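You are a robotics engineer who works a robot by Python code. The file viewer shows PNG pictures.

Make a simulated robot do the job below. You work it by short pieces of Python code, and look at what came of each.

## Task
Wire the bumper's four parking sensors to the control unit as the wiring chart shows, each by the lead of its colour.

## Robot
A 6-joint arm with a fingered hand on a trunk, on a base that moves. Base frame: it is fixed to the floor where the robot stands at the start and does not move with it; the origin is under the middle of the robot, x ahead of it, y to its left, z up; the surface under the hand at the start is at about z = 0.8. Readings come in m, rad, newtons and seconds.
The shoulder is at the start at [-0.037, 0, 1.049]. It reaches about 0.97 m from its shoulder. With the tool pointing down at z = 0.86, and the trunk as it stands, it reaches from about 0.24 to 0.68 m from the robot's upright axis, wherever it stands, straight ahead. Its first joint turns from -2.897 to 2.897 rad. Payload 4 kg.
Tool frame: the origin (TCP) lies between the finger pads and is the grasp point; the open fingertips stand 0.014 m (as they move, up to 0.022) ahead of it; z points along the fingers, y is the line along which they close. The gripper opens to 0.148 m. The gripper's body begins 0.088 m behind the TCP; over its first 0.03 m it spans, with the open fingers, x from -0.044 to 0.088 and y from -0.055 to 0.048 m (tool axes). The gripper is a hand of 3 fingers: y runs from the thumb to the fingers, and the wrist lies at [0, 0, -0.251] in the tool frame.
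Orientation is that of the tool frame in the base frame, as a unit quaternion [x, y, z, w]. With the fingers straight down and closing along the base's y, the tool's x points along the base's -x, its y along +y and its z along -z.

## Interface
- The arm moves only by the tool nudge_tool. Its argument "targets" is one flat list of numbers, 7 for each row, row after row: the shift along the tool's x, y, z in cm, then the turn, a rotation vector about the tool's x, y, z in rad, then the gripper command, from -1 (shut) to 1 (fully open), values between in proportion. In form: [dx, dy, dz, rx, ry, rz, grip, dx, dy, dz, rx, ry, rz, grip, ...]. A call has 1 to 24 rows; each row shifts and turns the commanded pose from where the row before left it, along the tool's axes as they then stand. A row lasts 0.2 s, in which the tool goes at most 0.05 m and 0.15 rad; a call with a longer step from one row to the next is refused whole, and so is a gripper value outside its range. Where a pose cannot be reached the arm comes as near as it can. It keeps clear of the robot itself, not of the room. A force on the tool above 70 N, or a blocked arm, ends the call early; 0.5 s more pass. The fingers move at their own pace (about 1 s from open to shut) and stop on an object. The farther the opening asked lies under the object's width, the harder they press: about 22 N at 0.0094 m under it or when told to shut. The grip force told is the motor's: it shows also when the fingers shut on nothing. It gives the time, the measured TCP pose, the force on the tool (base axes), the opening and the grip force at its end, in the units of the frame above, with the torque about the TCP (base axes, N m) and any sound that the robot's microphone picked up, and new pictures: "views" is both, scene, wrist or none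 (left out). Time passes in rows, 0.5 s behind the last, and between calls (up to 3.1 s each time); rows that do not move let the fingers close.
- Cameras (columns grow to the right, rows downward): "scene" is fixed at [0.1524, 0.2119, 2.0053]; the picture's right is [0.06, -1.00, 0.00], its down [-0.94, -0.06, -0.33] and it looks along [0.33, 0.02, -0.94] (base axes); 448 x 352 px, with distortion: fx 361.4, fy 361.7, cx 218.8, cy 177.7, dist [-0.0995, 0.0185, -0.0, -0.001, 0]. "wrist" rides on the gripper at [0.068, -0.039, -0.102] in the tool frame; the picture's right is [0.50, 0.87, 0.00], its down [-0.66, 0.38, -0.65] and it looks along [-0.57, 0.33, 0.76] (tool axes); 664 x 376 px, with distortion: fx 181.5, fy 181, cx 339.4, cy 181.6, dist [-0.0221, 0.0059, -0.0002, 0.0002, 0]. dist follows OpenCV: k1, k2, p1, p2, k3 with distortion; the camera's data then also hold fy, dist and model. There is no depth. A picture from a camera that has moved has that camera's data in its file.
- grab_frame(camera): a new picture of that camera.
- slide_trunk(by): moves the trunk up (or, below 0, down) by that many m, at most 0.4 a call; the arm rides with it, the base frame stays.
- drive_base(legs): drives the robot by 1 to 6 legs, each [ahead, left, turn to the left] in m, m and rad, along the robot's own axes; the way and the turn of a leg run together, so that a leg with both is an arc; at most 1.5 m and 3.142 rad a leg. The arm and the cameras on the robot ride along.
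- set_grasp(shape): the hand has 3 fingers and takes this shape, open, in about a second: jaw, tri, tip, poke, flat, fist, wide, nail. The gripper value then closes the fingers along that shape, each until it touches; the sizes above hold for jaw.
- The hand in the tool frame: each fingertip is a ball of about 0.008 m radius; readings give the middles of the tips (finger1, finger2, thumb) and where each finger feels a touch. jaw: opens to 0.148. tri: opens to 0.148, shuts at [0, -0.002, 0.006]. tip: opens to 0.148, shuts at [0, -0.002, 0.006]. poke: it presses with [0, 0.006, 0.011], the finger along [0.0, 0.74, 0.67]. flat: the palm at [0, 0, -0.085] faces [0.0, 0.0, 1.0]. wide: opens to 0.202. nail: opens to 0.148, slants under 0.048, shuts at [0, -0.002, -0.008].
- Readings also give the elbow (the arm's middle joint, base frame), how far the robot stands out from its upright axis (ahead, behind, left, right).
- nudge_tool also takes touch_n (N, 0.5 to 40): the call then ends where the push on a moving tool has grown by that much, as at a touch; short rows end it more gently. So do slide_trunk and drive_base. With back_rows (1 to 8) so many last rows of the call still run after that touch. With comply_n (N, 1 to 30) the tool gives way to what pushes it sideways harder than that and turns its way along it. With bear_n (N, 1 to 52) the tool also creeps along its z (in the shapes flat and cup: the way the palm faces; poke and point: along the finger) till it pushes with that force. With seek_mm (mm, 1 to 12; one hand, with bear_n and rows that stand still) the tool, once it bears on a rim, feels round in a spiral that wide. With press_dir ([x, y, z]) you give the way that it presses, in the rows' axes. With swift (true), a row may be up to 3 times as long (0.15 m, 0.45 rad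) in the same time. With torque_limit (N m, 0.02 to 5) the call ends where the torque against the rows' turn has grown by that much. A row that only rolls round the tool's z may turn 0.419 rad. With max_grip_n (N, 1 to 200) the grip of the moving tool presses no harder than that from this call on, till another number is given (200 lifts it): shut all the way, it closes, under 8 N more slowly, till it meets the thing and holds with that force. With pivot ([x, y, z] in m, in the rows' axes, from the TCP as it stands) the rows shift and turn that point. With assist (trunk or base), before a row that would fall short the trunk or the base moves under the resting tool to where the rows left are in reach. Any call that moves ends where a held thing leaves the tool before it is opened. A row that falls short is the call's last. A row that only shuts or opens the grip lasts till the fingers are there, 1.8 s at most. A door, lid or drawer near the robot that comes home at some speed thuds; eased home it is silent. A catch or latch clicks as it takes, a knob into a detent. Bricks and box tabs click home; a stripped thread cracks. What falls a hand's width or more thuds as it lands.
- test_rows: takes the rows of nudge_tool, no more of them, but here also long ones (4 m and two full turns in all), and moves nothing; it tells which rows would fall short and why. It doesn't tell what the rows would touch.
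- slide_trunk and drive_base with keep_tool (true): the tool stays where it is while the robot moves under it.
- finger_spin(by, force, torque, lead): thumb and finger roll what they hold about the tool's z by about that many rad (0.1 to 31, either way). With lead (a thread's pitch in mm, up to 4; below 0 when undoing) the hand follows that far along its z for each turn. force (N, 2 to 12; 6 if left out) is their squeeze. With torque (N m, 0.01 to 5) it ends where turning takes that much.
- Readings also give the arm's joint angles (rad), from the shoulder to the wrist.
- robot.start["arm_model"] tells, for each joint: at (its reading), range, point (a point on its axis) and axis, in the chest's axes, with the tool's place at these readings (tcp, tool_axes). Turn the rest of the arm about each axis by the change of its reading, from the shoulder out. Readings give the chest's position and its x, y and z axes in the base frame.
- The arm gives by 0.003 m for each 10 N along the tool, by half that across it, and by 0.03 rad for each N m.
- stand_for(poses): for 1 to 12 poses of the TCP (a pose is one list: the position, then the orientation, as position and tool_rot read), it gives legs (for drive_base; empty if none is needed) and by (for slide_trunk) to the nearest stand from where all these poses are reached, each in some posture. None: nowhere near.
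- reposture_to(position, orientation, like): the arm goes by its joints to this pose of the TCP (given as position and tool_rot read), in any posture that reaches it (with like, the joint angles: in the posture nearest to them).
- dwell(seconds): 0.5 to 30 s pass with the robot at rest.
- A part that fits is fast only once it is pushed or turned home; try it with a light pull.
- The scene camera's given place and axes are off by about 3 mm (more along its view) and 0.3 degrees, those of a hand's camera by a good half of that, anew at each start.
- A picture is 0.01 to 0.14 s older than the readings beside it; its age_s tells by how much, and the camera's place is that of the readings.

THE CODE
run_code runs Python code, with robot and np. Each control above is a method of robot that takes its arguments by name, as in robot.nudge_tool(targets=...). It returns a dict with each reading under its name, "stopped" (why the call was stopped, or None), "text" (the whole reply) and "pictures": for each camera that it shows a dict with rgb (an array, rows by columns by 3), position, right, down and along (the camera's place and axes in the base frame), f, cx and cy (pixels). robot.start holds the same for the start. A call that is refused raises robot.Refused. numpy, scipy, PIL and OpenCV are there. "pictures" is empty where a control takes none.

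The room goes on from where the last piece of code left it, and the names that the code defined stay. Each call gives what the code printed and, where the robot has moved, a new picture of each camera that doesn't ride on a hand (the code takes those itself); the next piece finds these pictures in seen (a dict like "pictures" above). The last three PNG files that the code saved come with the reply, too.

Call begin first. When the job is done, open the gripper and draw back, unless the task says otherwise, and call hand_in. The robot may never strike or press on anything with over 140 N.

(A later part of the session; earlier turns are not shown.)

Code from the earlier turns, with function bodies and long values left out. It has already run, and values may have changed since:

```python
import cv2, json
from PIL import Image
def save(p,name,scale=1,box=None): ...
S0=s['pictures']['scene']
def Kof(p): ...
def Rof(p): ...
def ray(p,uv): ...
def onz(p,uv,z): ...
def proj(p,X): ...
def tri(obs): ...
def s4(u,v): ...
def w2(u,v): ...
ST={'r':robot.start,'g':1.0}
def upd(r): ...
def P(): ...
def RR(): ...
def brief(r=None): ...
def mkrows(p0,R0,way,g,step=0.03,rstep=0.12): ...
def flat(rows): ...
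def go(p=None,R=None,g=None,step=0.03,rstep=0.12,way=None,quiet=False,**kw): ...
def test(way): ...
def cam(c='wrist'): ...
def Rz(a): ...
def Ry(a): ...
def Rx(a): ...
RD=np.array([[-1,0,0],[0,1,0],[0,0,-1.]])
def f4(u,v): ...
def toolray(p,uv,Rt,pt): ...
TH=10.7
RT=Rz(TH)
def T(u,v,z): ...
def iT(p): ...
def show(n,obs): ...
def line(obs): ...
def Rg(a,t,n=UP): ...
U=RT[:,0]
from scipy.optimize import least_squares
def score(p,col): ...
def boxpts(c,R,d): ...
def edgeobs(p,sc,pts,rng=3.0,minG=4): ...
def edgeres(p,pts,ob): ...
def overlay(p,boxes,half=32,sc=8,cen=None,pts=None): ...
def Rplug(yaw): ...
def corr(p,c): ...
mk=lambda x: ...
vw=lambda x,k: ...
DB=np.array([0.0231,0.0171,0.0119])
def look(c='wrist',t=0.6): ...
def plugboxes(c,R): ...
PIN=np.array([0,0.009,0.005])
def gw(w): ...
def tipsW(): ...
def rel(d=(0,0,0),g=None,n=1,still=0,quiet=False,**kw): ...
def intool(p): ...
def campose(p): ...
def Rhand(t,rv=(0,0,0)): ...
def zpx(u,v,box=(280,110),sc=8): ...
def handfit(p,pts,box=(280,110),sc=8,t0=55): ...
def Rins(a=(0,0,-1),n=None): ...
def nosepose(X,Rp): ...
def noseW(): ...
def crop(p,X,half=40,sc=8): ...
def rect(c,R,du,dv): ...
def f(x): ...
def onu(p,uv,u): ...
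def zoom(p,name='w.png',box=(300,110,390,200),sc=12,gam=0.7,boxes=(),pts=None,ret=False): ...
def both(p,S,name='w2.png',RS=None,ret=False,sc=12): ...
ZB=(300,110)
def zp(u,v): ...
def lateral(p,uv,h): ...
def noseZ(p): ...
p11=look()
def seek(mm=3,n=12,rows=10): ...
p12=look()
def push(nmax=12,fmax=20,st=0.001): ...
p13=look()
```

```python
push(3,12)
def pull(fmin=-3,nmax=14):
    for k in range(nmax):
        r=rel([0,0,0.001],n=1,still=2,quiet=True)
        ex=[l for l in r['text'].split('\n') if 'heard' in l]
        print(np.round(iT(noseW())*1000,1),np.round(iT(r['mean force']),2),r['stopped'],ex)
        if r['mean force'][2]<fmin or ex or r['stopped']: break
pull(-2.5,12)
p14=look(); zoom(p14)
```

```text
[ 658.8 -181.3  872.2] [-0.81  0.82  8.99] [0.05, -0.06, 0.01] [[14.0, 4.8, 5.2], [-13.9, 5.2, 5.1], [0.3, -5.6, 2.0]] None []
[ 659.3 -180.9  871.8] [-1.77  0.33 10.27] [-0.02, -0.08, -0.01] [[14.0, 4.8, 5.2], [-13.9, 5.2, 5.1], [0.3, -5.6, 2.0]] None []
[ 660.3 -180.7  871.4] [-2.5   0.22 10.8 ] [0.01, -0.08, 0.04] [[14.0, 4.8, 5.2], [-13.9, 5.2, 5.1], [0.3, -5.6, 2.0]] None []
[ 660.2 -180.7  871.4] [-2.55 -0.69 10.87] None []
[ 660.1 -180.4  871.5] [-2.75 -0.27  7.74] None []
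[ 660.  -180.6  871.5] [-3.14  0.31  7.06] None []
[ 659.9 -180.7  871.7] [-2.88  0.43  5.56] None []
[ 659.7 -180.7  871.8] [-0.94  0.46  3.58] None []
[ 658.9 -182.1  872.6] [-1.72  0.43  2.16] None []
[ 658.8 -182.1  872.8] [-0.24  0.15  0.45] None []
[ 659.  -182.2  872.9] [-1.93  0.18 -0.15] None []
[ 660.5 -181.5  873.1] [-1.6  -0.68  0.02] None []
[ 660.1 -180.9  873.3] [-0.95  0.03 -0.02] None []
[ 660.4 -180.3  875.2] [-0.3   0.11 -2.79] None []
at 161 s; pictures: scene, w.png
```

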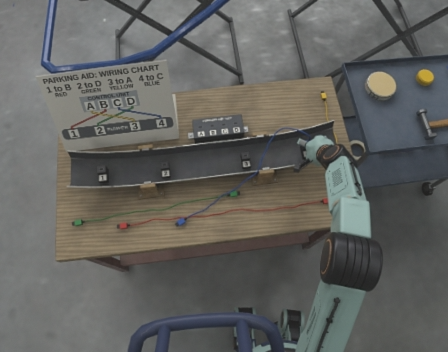

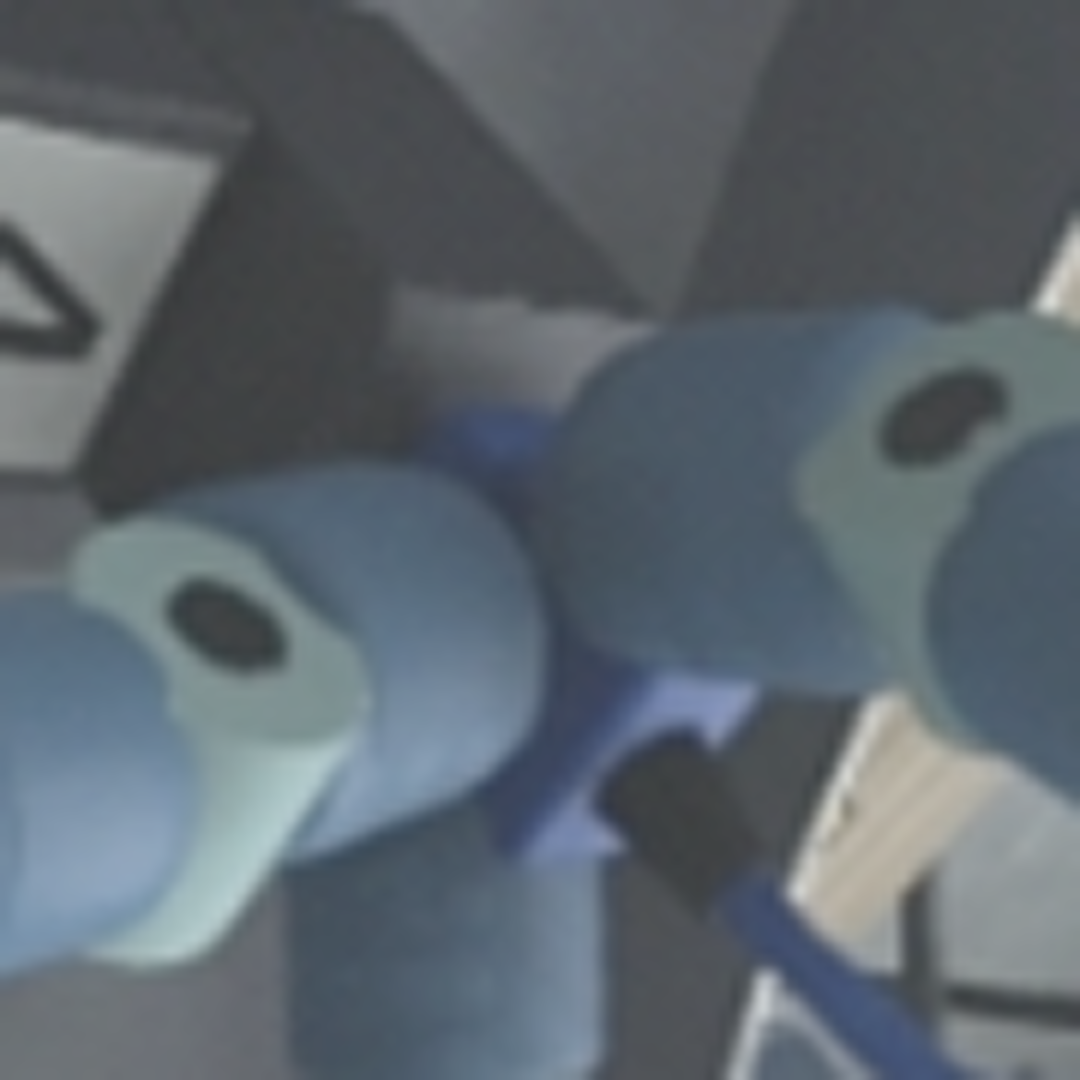

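```python
rel([0,0,-0.0012],quiet=True)
rel(g=gw(0.03),n=1,still=3)
rel(np.array([0,0,0.02])-0.012*U,n=4,quiet=True)
rel(np.array([0,0,0.04])-0.04*U,n=4)
p15=look(); save(p15,'w.png',2); save(cam('scene'),'s.png',4,(30,50,390,280))
```

```text
t 163.7 p [0.6726, -0.0563, 0.9048] F [-0.2, -0.3, -0.2] T [-0.02, 0.03, 0.03] w 0.0319 gf 0.0 stop None q [0.161, 0.574, 0.0, 1.503, 0.696, 0.38, -0.908]
   > mean force: [0.02, 0.13, -1.31]
   > joints allow a turn about the tool's z of: [3.84, -2.094]
   tips [[0.0212, 0.0114, 0.0046], [-0.0199, 0.0113, 0.0056], [0.0007, -0.0226, 0.0046]]
t 166.2 p [0.6217, -0.0682, 0.9648] F [-0.1, -0.9, 0.3] T [0.0, -0.01, -0.01] w 0.0319 gf 0.1 stop None q [0.201, 0.377, 0.0, 1.67, 0.695, 0.426, -0.925]
   > joints allow a turn about the tool's z of: [3.84, -2.094]
   tips [[0.0212, 0.0114, 0.0046], [-0.0199, 0.0113, 0.0056], [0.0007, -0.0226, 0.0046]]
at 167 s; pictures: scene, w.png, s.png
```

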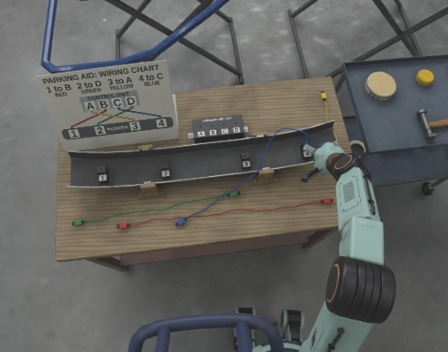

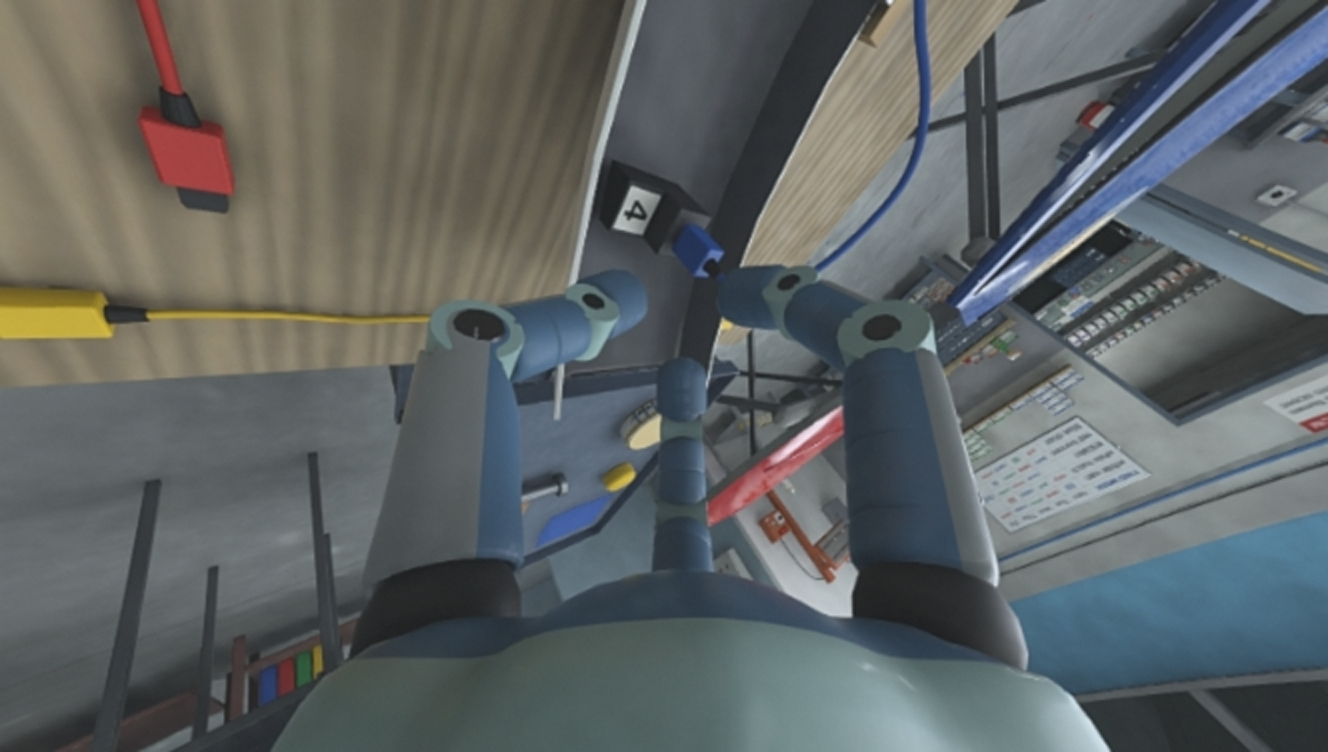

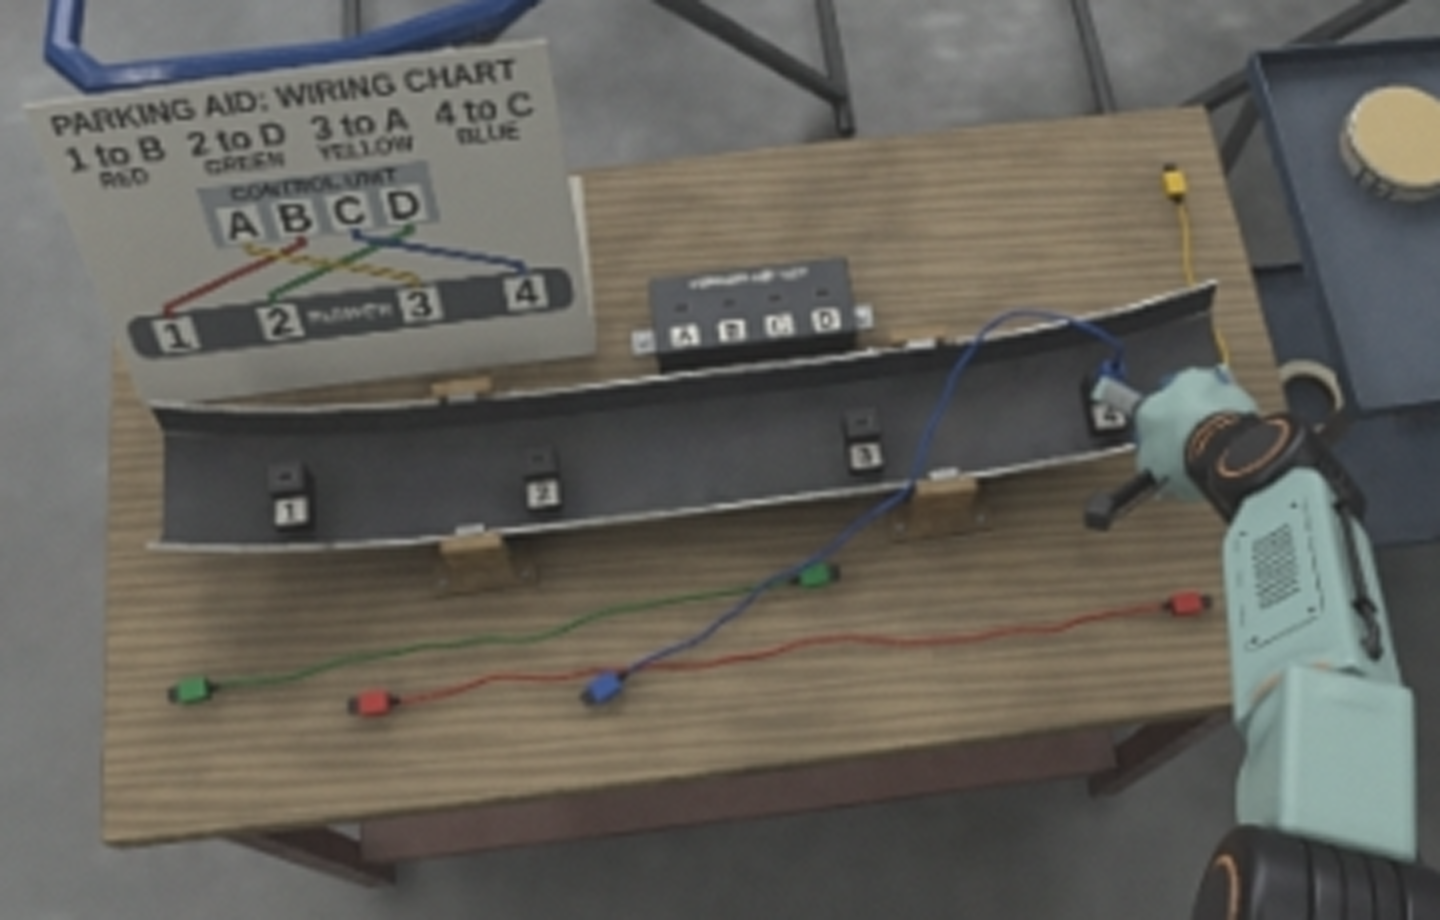

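```python
go(T(0.50,-0.12,1.04),RT@Rz(-90)@RD,quiet=True)
go([0.40,0.03,1.05],Rz(-90)@RD,quiet=True)
def drive_to(u,v,hd=TH):
    x,y,h=ST['r']['robot x, y, heading'];d=T(u,v,0)[:2]-[x,y];dh=np.radians(hd)-h
    c,s=np.cos(h),np.sin(h);leg=[c*d[0]+s*d[1],-s*d[0]+c*d[1],0]
    legs=[leg]+([[0,0,dh]] if abs(dh)>0.03 else [])
    r=upd(robot.drive_base(legs=[[float(a) for a in l] for l in legs]));brief(r);x,y,h=r['robot x, y, heading'];print('robot u,v',iT([x,y,0]),np.degrees(h),r['stands out'])
drive_to(0.07,0.05)
```

```text
t 171.9 p [0.4498, 0.1639, 1.0505] F [-0.3, -0.2, 0.3] T [0.0, -0.01, 0.0] w 0.0319 gf 0.0 stop None q [-0.072, 0.019, 0.0, 1.799, -0.009, 1.155, 0.07]
robot u,v [0.0724 0.0482 0.    ] 10.943493886998723 [0.45, 0.308, 0.336, 0.26]
at 172 s; pictures: scene
```

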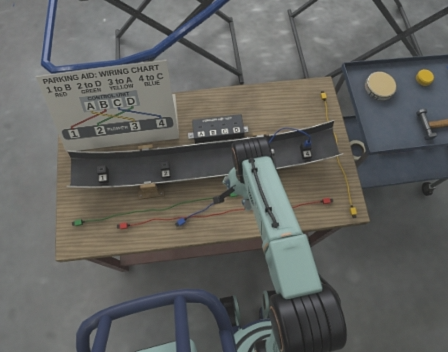

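```python
ZP=0.8070
def fitplug(views,col,c,yaw,its=(5,4,3,2,1.5,1.5),freez=False):
    scs=[score(p,col) for p in views];x=np.r_[c[0],c[1],ZP if not freez else c[2],yaw]
    mk=lambda x:boxpts(x[:3],Rplug(x[3]),DB)
    for rg in its:
        obs=[edgeobs(p,s,mk(x),rg) for p,s in zip(views,scs)]
        f=lambda x:np.concatenate([edgeres(p,mk(x),o) for p,o in zip(views,obs)]+[[(x[2]-ZP)/(0.01 if freez else 0.00002)]])
        r=least_squares(f,x,loss='soft_l1',f_scale=.5,x_scale=[1e-3]*3+[1]);x=r.x
    print('plug',iT(x[:3]),'yaw(table)',round(x[3]-TH,1),'n',len(r.fun),'rms',round(np.std(r.fun),2))
    return x[:3],x[3]
def blobinit(p,col,c,rad=25):
    s=score(p,col);uv=proj(p,c)[0];yy,xx=np.mgrid[:s.shape[0],:s.shape[1]]
    m=((xx-uv[0])**2+(yy-uv[1])**2<rad**2)
    th={'blue':32,'red':50,'green':25,'yellow':85}[col]
    k=cv2.morphologyEx(((s>th)&m).astype(np.uint8),cv2.MORPH_OPEN,np.ones((7,7),np.uint8))
    n,lab,st,ce=cv2.connectedComponentsWithStats(k)
    if n<2: print('no blob');return np.array(c)
    i=1+st[1:,4].argmax();return onz(p,ce[i],ZP+0.001)
def sceneplug(sp,body,nose):
    c=onz(sp,body,0.811);n=onz(sp,nose,0.811);d=n-c;c[2]=ZP;return c,np.degrees(np.arctan2(d[1],d[0]))
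c,yaw=sceneplug(S0,s4(603,688),s4(585,697));print(iT(c),yaw-TH)
a=Rplug(yaw)[:,0]
w=[(T(0.46,0.25,0.98),Rg(a,0)),(c+[0,0,0.06],Rg(a,25))]
print(test(w)); go(way=w,g=gw(0.06))
p=look(); c=blobinit(p,'blue',c); c,yaw=fitplug([p],'blue',c,yaw)
Image.fromarray(overlay(p,plugboxes(c,Rplug(yaw)),half=50,sc=8)).save('w.png'); save(p,'w2.png',2)
```

```text
[0.4652 0.275  0.807 ] 110.1638381743105
every row is in reach
fingertips at the last pose, as now bent (base frame): [[0.428, 0.359, 0.858], [0.393, 0.338, 0.857], [0.394, 0.374, 0.872]]
t 175.4 p [0.4071, 0.3541, 0.8684] F [0.3, 0.1, 1.1] T [0.03, -0.02, 0.05] w 0.0601 gf 0.0 stop None q [-0.272, 0.412, 0.0, 1.88, 0.555, 0.796, 1.073]
   > joints allow a turn about the tool's z of: [1.92, -4.014]
   err mm [ 1.1 -2.5  1.4] deg [0.03 0.05 0.03]
plug [0.4695 0.2751 0.807 ] yaw(table) 116.5 n 74 rms 0.23
at 176 s; pictures: scene, w.png, w2.png
```

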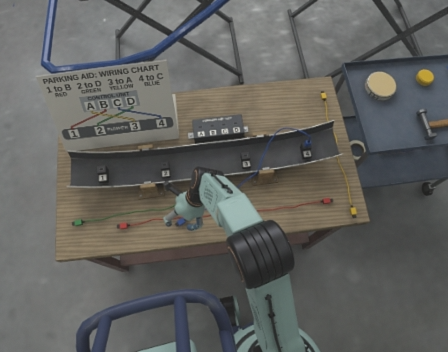

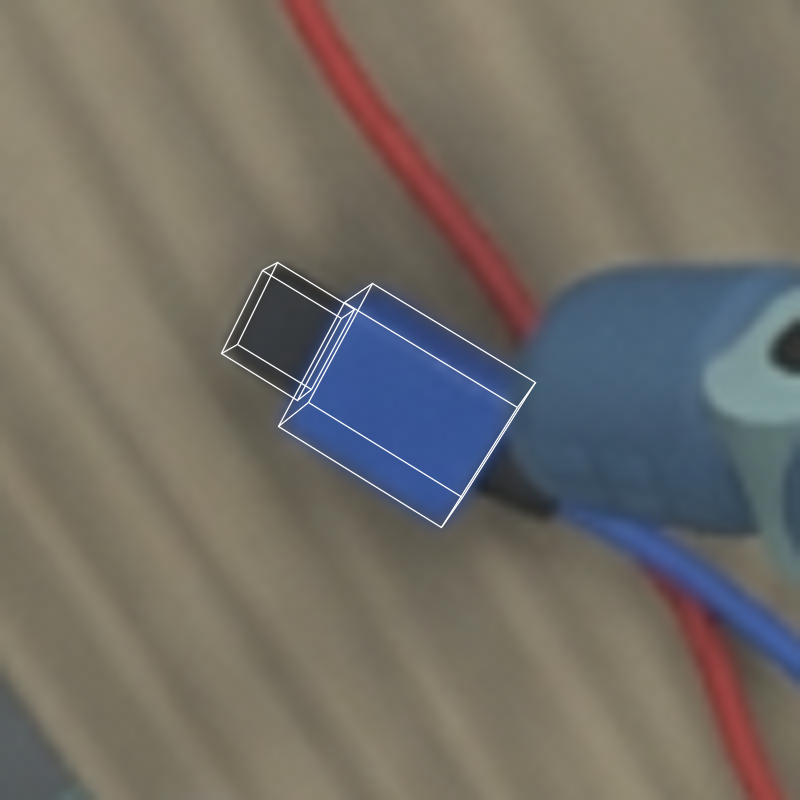

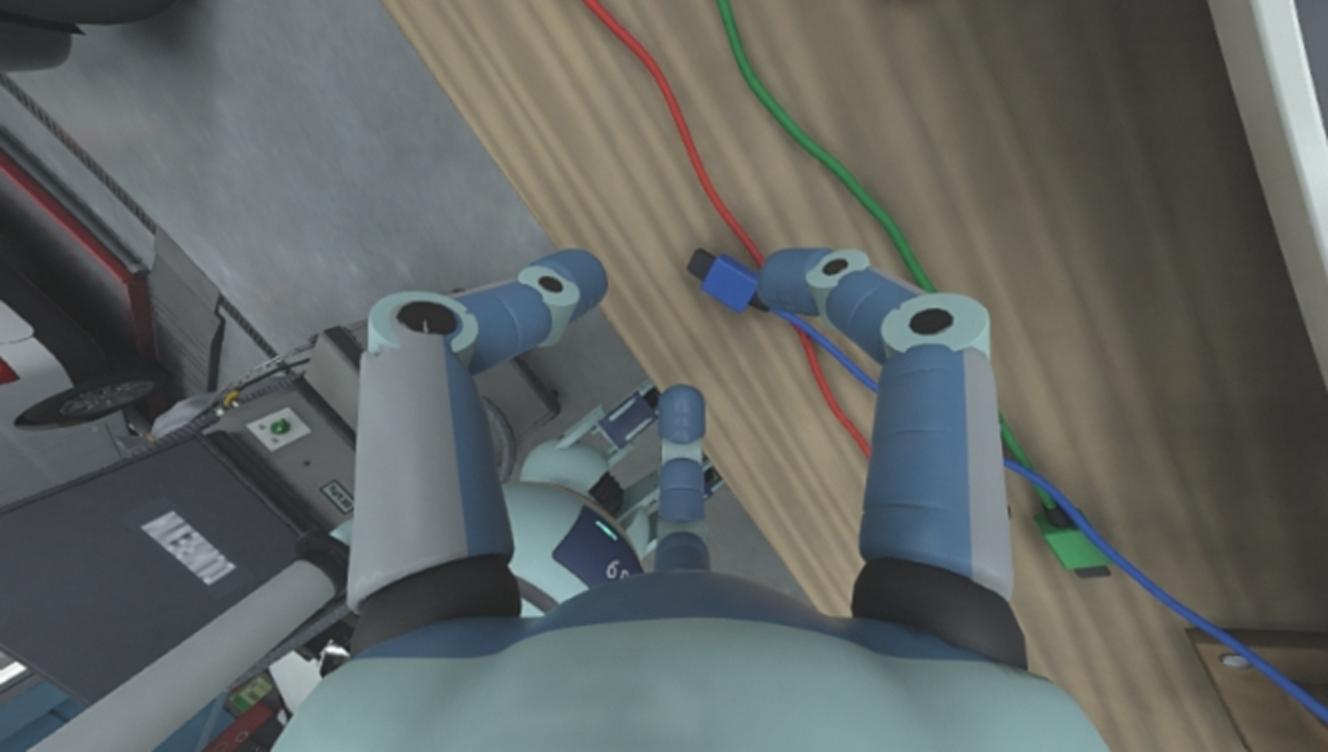

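```python
a=Rplug(yaw)[:,0]
R1=Rg(a,8)
go(c+[0,0,0.04]-R1@np.array([0,0.003,0.005]),R1,g=gw(0.003),max_grip_n=5)
p=look(); print(p['tips'])
go(c+[0,0,0.020]-R1@np.array([0,0.003,0.005]),R1,step=0.005,quiet=True)
rel([0,0,-0.012],n=12,touch_n=3); print(tipsW())
rel(-0.028*U,n=10,still=2)
rel([0,0,0.04],n=3,quiet=True)
go(P(),Rg(a,25),g=gw(0.06),quiet=True)
p=look(); c=blobinit(p,'blue',c-0.025*U); c,yaw=fitplug([p],'blue',c,yaw)
Image.fromarray(overlay(p,plugboxes(c,Rplug(yaw)),half=50,sc=8)).save('w.png')
```

```text
t 177.0 p [0.408, 0.36, 0.8514] F [-1.0, -0.2, -0.3] T [-0.01, 0.01, 0.0] w 0.0409 gf 0.1 stop None q [-0.431, 0.429, 0.0, 1.847, 0.098, 0.712, 1.466]
   > joints allow a turn about the tool's z of: [1.571, -4.363]
   err mm [-0.9  0.7 -1. ] deg [-0.19  0.16 -0.09]
[[ 0.0224  0.0138  0.0051]
 [-0.0167  0.0091  0.0063]
 [-0.0002 -0.0188  0.0062]]
t 180.9 p [0.4095, 0.3578, 0.8285] F [-0.5, 0.0, 1.1] T [-0.04, 0.01, 0.0] w 0.0037 gf 0.1 stop stopped in row 6: the force on the tool changed by as much as was asked; the commanded pose now lies on the row's line, as far along as the tool got q [-0.422, 0.468, 0.0, 1.859, 0.113, 0.656, 1.438]
   > touch: [-, [-0.0042, 0.0079, 0.0146], -]
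   > joints allow a turn about the tool's z of: [1.571, -4.363]
   > stopped in row 6: the force on the tool changed by as much as was asked; the commanded pose now lies on the row's line, as far along as the tool got
   tips [[0.0072, 0.0053, 0.006], [-0.0085, 0.0035, 0.0057], [-0.0002, -0.0092, 0.0062]]
[[0.4179 0.3587 0.8219]
 [0.4044 0.3506 0.8223]
 [0.4033 0.3657 0.8237]]
t 183.3 p [0.3817, 0.354, 0.8273] F [0.4, 0.0, -0.1] T [-0.03, 0.02, 0.01] w 0.004 gf 0.1 stop None q [-0.449, 0.428, 0.0, 1.951, 0.115, 0.602, 1.459]
   > mean force: [-0.32, -0.02, 0.13]
   > joints allow a turn about the tool's z of: [1.571, -4.363]
   tips [[0.0072, 0.0053, 0.006], [-0.0089, 0.0056, 0.0057], [-0.0002, -0.0092, 0.0062]]
no blob
plug [0.4445 0.2751 0.807 ] yaw(table) 116.5 n 1 rms 0.0
at 186 s; pictures: scene, w.png
```

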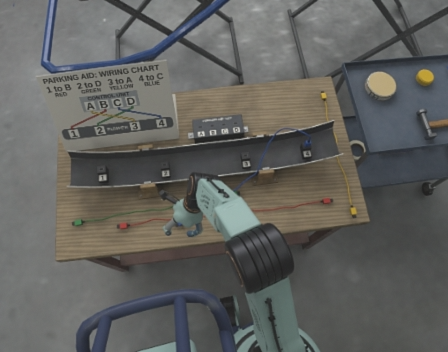

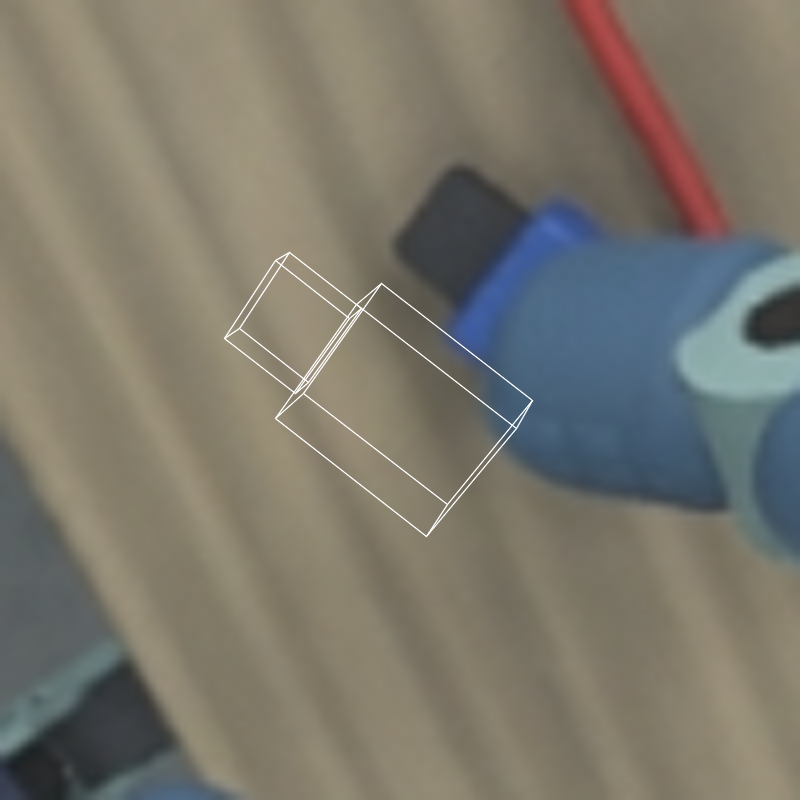

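```python
c=T(0.4695,0.2751,ZP)
go(c+[0,0,0.055]-0.005*a,Rg(a,25),quiet=True)
p=look(); c=blobinit(p,'blue',c); c,yaw=fitplug([p],'blue',c,yaw); a=Rplug(yaw)[:,0]; R1=Rg(a,5)
go(c+[0,0,0.04]-R1@np.array([0,0.001,0.005]),R1,g=gw(0.003),quiet=True); rel(n=1,still=5,quiet=True)
go(c+[0,0,0.020]-R1@np.array([0,0.001,0.005]),R1,step=0.005,quiet=True)
rel([0,0,-0.012],n=12,touch_n=3,quiet=True)
for k in range(5):
    r=rel([0,0,-0.001],still=2,quiet=True); print(r['mean force'],tipsW()[:,2])
    if r['mean force'][2]>3: break
rel(-0.028*U,n=10,still=2)
rel([0,0,0.04],n=3,quiet=True)
go(P()+0.01*U-0.005*a,Rg(a,25),g=gw(0.06),quiet=True)
p=look(); c=blobinit(p,'blue',c-0.025*U); c,yaw=fitplug([p],'blue',c,yaw)
Image.fromarray(overlay(p,plugboxes(c,Rplug(yaw)),half=50,sc=8)).save('w.png')
```

```text
plug [0.4674 0.2754 0.807 ] yaw(table) 116.0 n 79 rms 0.16
[-0.33, -0.39, 2.31] [0.8225 0.8225 0.8236]
[0.38, -0.62, 5.02] [0.8226 0.8223 0.8233]
t 197.3 p [0.3801, 0.3531, 0.8274] F [-0.9, -1.4, 0.9] T [0.01, 0.04, -0.03] w 0.004 gf 0.2 stop None q [-0.478, 0.424, 0.0, 1.957, 0.005, 0.597, 1.583]
   > mean force: [-0.6, -0.04, 0.99]
   > touch: [[0.0102, 0.0015, 0.0168], -, -]
   > joints allow a turn about the tool's z of: [1.396, -4.538]
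   tips [[0.0084, 0.0056, 0.0075], [-0.0081, 0.0057, 0.0049], [-0.0006, -0.0101, 0.0064]]
plug [0.4673 0.2766 0.807 ] yaw(table) 112.9 n 63 rms 0.13
at 200 s; pictures: scene, w.png
```

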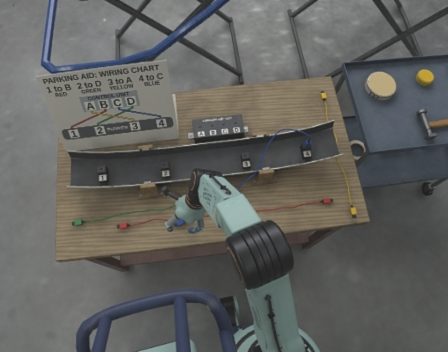

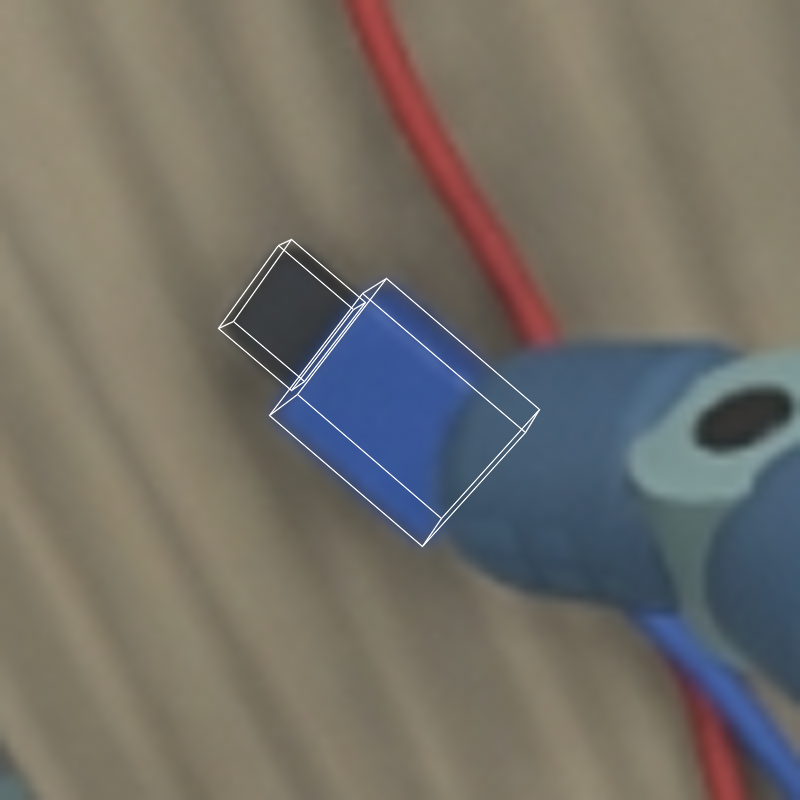

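```python
a=Rplug(yaw)[:,0]; R1=Rg(a,40); f1=np.array(ST['r']['fingertips'][0]); print(f1)
xw=R1[:,0]; print(iT(xw))
st=c-0.002*a+xw*0.024; st[2]=0.8135
go(st-R1@f1+[0,0,0.03],R1,quiet=True)
go(st-R1@f1,R1,step=0.006,touch_n=3); print(tipsW())
rel(-xw*0.034,n=10,still=1,touch_n=5)
rel(xw*0.005+[0,0,0.03],n=3,quiet=True)
c=c-xw*0.025
go(c+[0,0,0.04]-0.008*a,Rg(a,40),quiet=True)
p=look(); c=blobinit(p,'blue',c); c,yaw=fitplug([p],'blue',c,yaw)
Image.fromarray(overlay(p,plugboxes(c,Rplug(yaw)),half=50,sc=8)).save('w.png')
```

```text
[0.0331 0.0191 0.0056]
[0.9211 0.3894 0.    ]
t 202.7 p [0.3965, 0.3597, 0.8315] F [-0.5, 0.8, -0.8] T [0.0, 0.0, 0.02] w 0.0595 gf 0.0 stop None q [-0.175, 0.571, 0.0, 1.85, 0.848, 0.935, 0.691]
   > joints allow a turn about the tool's z of: [2.269, -3.665]
   err mm [ 1.3 -1.3  1.4] deg [0.12 0.26 0.1 ]
[[0.4301 0.3689 0.8148]
 [0.3749 0.3315 0.8149]
 [0.3789 0.3864 0.8518]]
t 205.4 p [0.3667, 0.341, 0.8295] F [0.1, 0.7, -0.4] T [-0.01, 0.0, 0.02] w 0.0596 gf 0.1 stop None q [-0.157, 0.518, 0.0, 1.976, 0.883, 0.895, 0.611]
   > joints allow a turn about the tool's z of: [2.269, -3.491]
   tips [[0.0331, 0.0191, 0.0056], [-0.0336, 0.0195, 0.0053], [0.0001, -0.0375, 0.0052]]
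plug [0.4395 0.2674 0.807 ] yaw(table) 128.7 n 75 rms 0.12
at 208 s; pictures: scene, w.png
```

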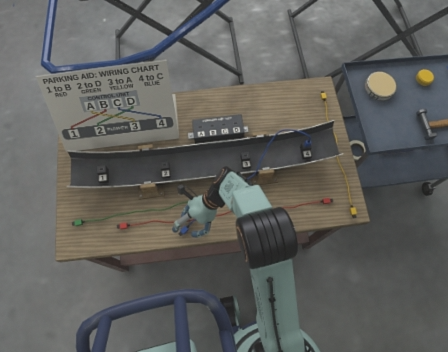

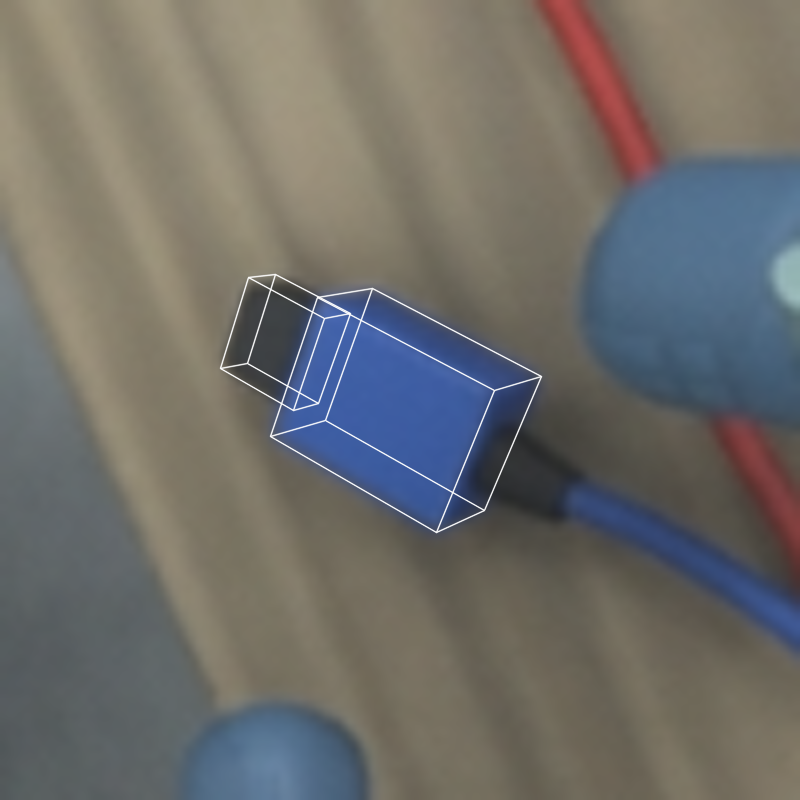

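```python
def straddle(col,c,yaw,t=60,back=0.0055):
    a=Rplug(yaw)[:,0];RG=Rg(a,t)
    def tgt(c,a,dz): 
        g=c-back*a; g[2]=0.808+dz; return g
    w=[(tgt(c,a,0.03)-RG@PIN,RG),(tgt(c,a,0.0)-RG@PIN,RG)];s=test(w)
    if not s.startswith('every'): print(s); return None
    r=go(*w[0],g=gw(0.033),rstep=0.1,quiet=True)
    if r['stopped']: return None
    p=look(); c,yaw=fitplug([p],col,c,yaw); a=Rplug(yaw)[:,0];RG=Rg(a,t)
    r=go(tgt(c,a,0.014)-RG@PIN,RG,step=0.008,quiet=True,touch_n=5)
    if r['stopped']: return None
    p=look(); c,yaw=fitplug([p],col,c,yaw,its=(2,2,1.5,1.5))
    cp,cR=campose(p); pin=cp+cR@np.r_[p['tips'][:2,0].mean(),PIN[1:]]
    d=tgt(c,a,0)-pin; print('correction',iT(d)*1000); d[2]=0
    rel(d,still=1,quiet=True)
    rel([0,0,-0.018],n=12,touch_n=3,quiet=True)
    p=look(); brief(); print(tipsW()[:,2])
    c,yaw=fitplug([p],col,c,yaw,its=(2,2,1.5,1.5)); cp,cR=campose(p)
    print('tips in plug frame',np.round((cp+p['tips']@cR.T-c)@Rplug(yaw)*1000,1))
    Image.fromarray(overlay(p,plugboxes(c,Rplug(yaw)),half=50,sc=8,pts=cp+p['tips']@cR.T)).save('w.png')
    return c,yaw
res=straddle('blue',c,yaw)
```

```text
plug [0.4379 0.2668 0.807 ] yaw(table) 128.0 n 48 rms 0.23
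plug [0.4383 0.2676 0.807 ] yaw(table) 127.9 n 63 rms 0.16
correction [ -0.0388  -0.8818 -14.7307]
t 214.8 p [0.385, 0.3396, 0.8215] F [-0.9, 0.4, 2.9] T [0.04, -0.05, 0.03] w 0.0334 gf 0.1 stop None q [-0.077, 0.808, 0.0, 1.62, 0.824, 1.377, 0.45]
   > mean force: [-0.74, 0.61, 2.64]
   > touch: [-, [-0.0239, 0.0192, 0.011], -]
[0.8088 0.8081 0.8399]
plug [0.4388 0.2658 0.807 ] yaw(table) 128.9 n 72 rms 0.22
tips in plug frame [[ -6.6 -19.6   2.6]
 [ -6.6  21.9   1.9]
 [ 11.4   0.8  33.6]]
at 215 s; pictures: scene, w.png
```

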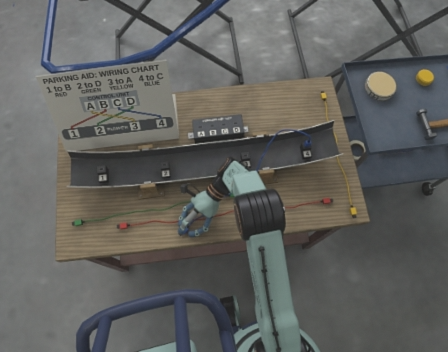

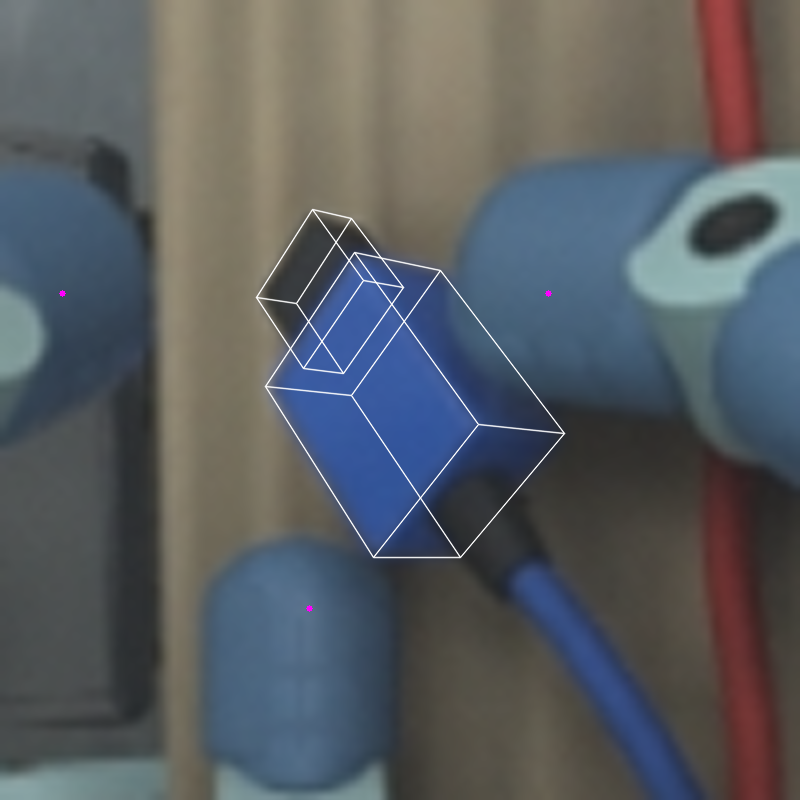

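```python
def closeup():
    rel([0,0,-0.0022],g=gw(0.025),n=2,still=2,max_grip_n=12)
    rel([0,0,-0.001],g=gw(0.017),n=2,still=3)
    rel(n=1,still=2,quiet=True)
    p=look(); return p
def firm():
    rel([0,0,0.008],n=3,quiet=True)
    rel(g=gw(0.009),n=1,still=4,max_grip_n=15,quiet=True)
    rel(g=-1,n=1,still=4,max_grip_n=15,quiet=True)
    p=look(t=1); brief(); print(p['tips']); return p
pa=closeup(); zoom(pa,'w2.png')
```

```text
t 216.1 p [0.3842, 0.339, 0.8193] F [-0.1, -0.2, 0.0] T [0.01, -0.01, -0.04] w 0.0253 gf 0.0 stop None q [-0.077, 0.813, 0.0, 1.618, 0.824, 1.375, 0.45]
   > mean force: [0.19, -0.22, -0.28]
   > touch: [[0.0094, 0.0051, 0.004], [-0.0096, 0.0057, 0.004], -]
   > joints allow a turn about the tool's z of: [2.443, -3.316]
   tips [[0.0149, 0.0049, 0.0037], [-0.015, 0.0064, 0.0034], [-0.0001, -0.0151, 0.003]]
t 217.8 p [0.384, 0.3391, 0.8188] F [-1.5, 0.4, 3.9] T [0.0, -0.07, 0.01] w 0.0163 gf 0.1 stop stopped in row 4: the held thing left the tool; the commanded pose is now the measured one q [-0.077, 0.815, 0.0, 1.616, 0.826, 1.375, 0.449]
   > mean force: [0.06, -0.42, -0.14]
   > touch: [[0.0089, 0.0073, 0.006], [-0.0139, 0.0115, 0.0094], -]
   > joints allow a turn about the tool's z of: [2.443, -3.316]
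   > stopped in row 4: the held thing left the tool; the commanded pose is now the measured one
   tips [[0.0161, 0.0069, 0.0056], [-0.0162, 0.0081, 0.0065], [0.0007, -0.0155, 0.0062]]
at 220 s; pictures: scene, w2.png
```

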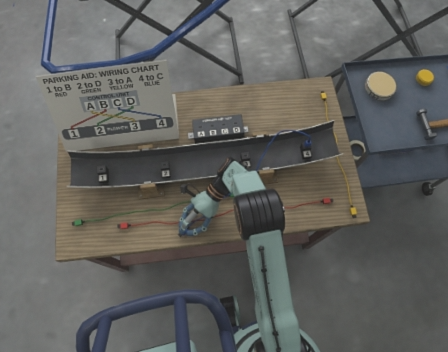

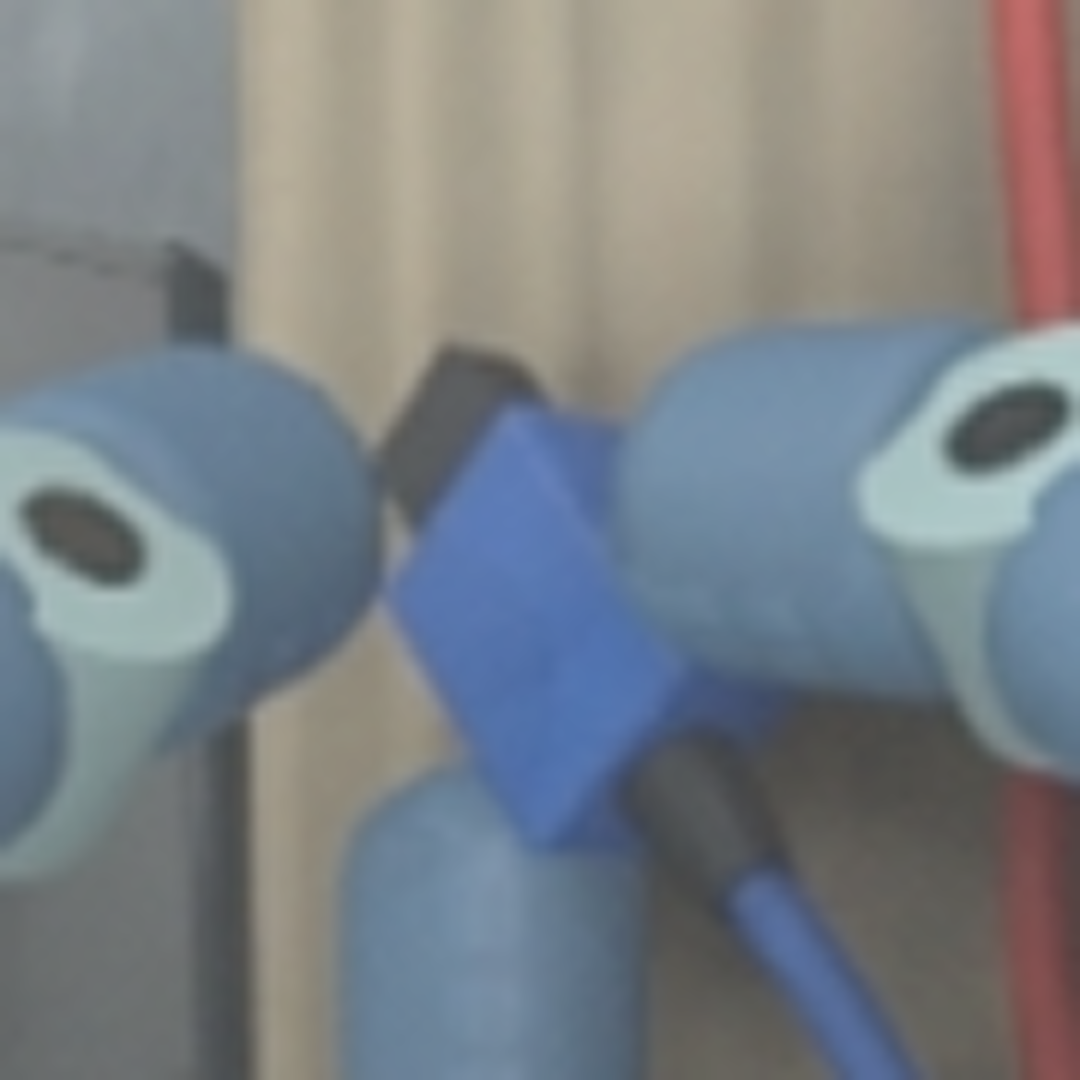

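```python
rel(g=gw(0.009),n=1,still=4,max_grip_n=15)
pb_=firm(); zoom(pb_)
```

```text
t 221.1 p [0.3853, 0.34, 0.8168] F [0.5, 0.1, 0.3] T [0.01, 0.02, 0.04] w 0.0137 gf 11.4 stop None q [-0.077, 0.817, 0.0, 1.614, 0.824, 1.374, 0.449]
   > mean force: [-0.47, 0.09, 1.21]
   > touch: [[0.0093, 0.0027, 0.0049], [-0.0093, 0.0039, 0.005], [-0.0002, -0.0018, 0.0049]]
   > joints allow a turn about the tool's z of: [2.443, -3.316]
   tips [[0.0136, 0.0017, 0.004], [-0.0136, 0.0035, 0.0051], [0.0005, -0.0058, 0.0021]]
t 225.5 p [0.3855, 0.3402, 0.8258] F [0.4, -0.1, -0.7] T [-0.04, 0.0, -0.02] w 0.0134 gf 14.9 stop None q [-0.077, 0.801, 0.0, 1.621, 0.824, 1.381, 0.457]
   > mean force: [-0.09, 0.07, 0.1]
   > touch: [[0.0089, 0.0025, 0.0046], [-0.0087, 0.0031, 0.0053], [0.0007, -0.0009, 0.0038]]
[[ 0.0136  0.0017  0.004 ]
 [-0.0144  0.0032  0.0049]
 [ 0.0004 -0.0056  0.001 ]]
at 226 s; pictures: scene, w.png
```

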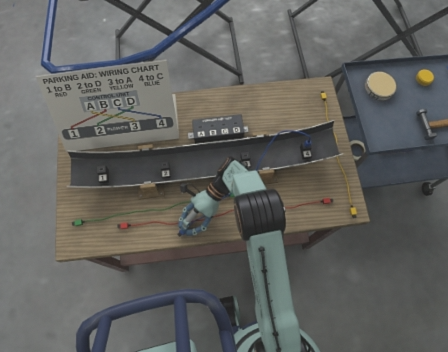

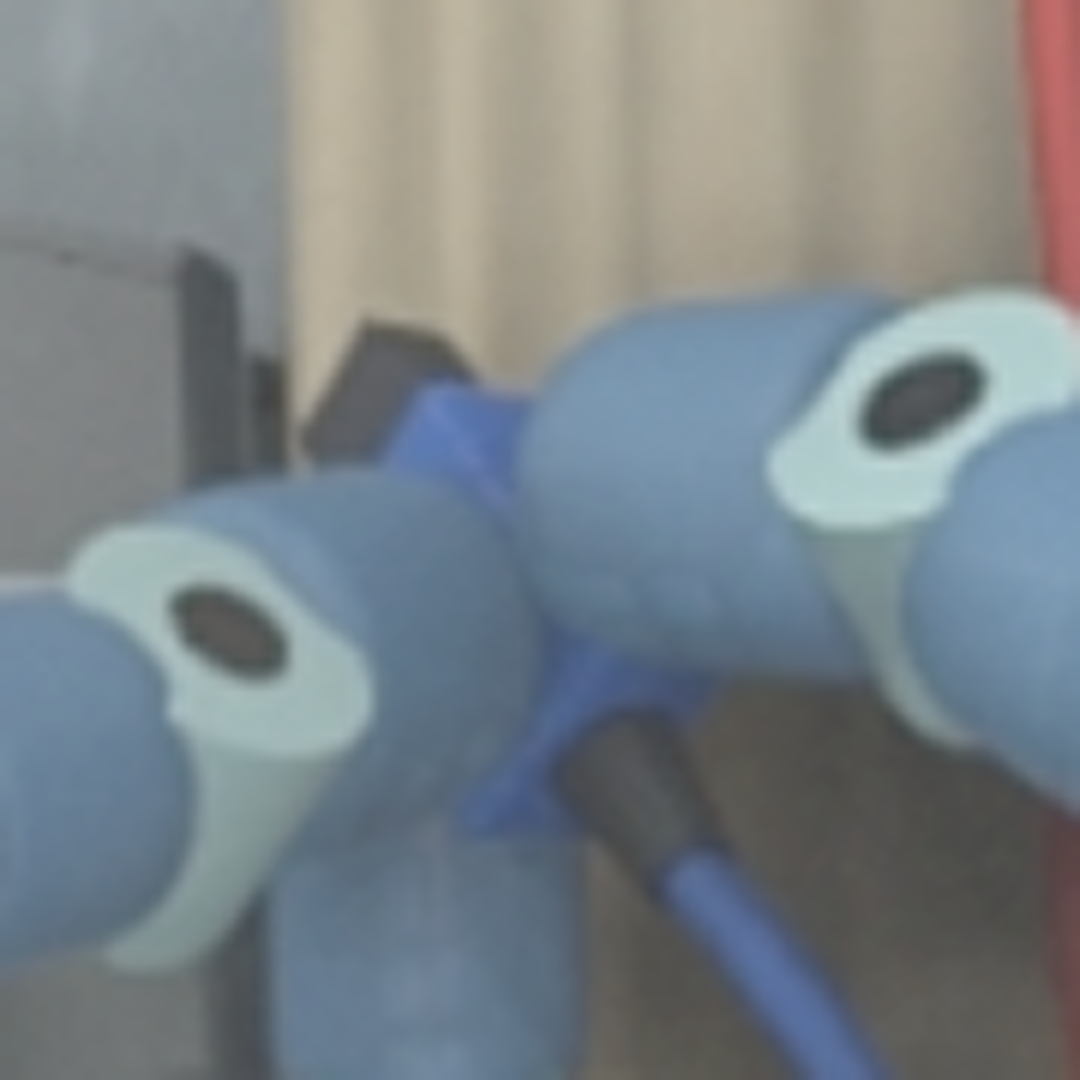

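```python
HC,HRm=handfit(pb_,{'rtf':(462,838),'rtn':(603,648),'rbn':(728,668),'ftn':(428,378),'ntn':(365,320),'nbn':(440,330),'ntf':(298,442),'boot':(692,875)},ZB,12)
def Rlean(deg,yaw=0): return RT@Rz(yaw)@Ry(-deg)@Rz(-90)@RD
a=Rplug(yaw)[:,0]
w=[(T(0.45,0.26,0.90),Rg(a,40)),(T(0.50,0.24,1.05),Rlean(0,-30)),(T(0.62,0.18,1.15),Rlean(25,0)),(T(0.78,0.10,1.15),Rlean(42,0))]
print(test(w))
go(way=w[:2],step=0.02,rstep=0.1); s1=cam('scene')
go(way=w[2:],step=0.02,rstep=0.1); s2=cam('scene')
save(np.vstack([s1['rgb'][70:260,100:380],s2['rgb'][70:260,100:380]]),'s.png',3)
```

```text
center [-0.9605  1.9036 12.5237] t 58.9216452930227 roll,yaw deg [-0.4468 -0.1641] res [-0.7  1.5  0.5  0.1  3.  -1.7  0.   0.9  1.2 -0.9 -0.7 -0.6 -0.7  0.9
 -2.4 -0.6 -0.9 -0.2 -0.1]
every row is in reach
fingertips at the last pose, as now bent (base frame): [[0.75, 0.257, 1.147], [0.756, 0.229, 1.148], [0.745, 0.241, 1.146]]
t 228.4 p [0.4452, 0.327, 1.0502] F [0.9, 0.3, -0.9] T [0.02, 0.01, 0.0] w 0.013 gf 14.6 stop None q [-0.433, 0.192, 0.0, 1.573, -0.077, 1.213, 0.981]
   > touch: [[0.0087, 0.0022, 0.0049], [-0.009, 0.0026, 0.0045], [-0.0002, 0.0014, 0.0045]]
   > joints allow a turn about the tool's z of: [1.92, -3.84]
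   err mm [-1.5 -1.7  0.2] deg [ 0.23 -0.12 -0.08]
t 232.6 p [0.7497, 0.2431, 1.15] F [-0.9, -1.0, 0.0] T [0.03, -0.01, -0.03] w 0.0137 gf 15.2 stop None q [-0.099, 0.396, 0.0, 1.122, -0.126, 0.719, 0.154]
   > touch: [[0.0089, 0.0026, 0.0044], [-0.0087, 0.0035, 0.0052], [0.0009, 0.0011, 0.0043]]
   > joints allow a turn about the tool's z of: [2.793, -3.142]
   err mm [1.8 0.  0. ] deg [-0.35  0.21  0.12]
at 233 s; pictures: scene, s.png
```

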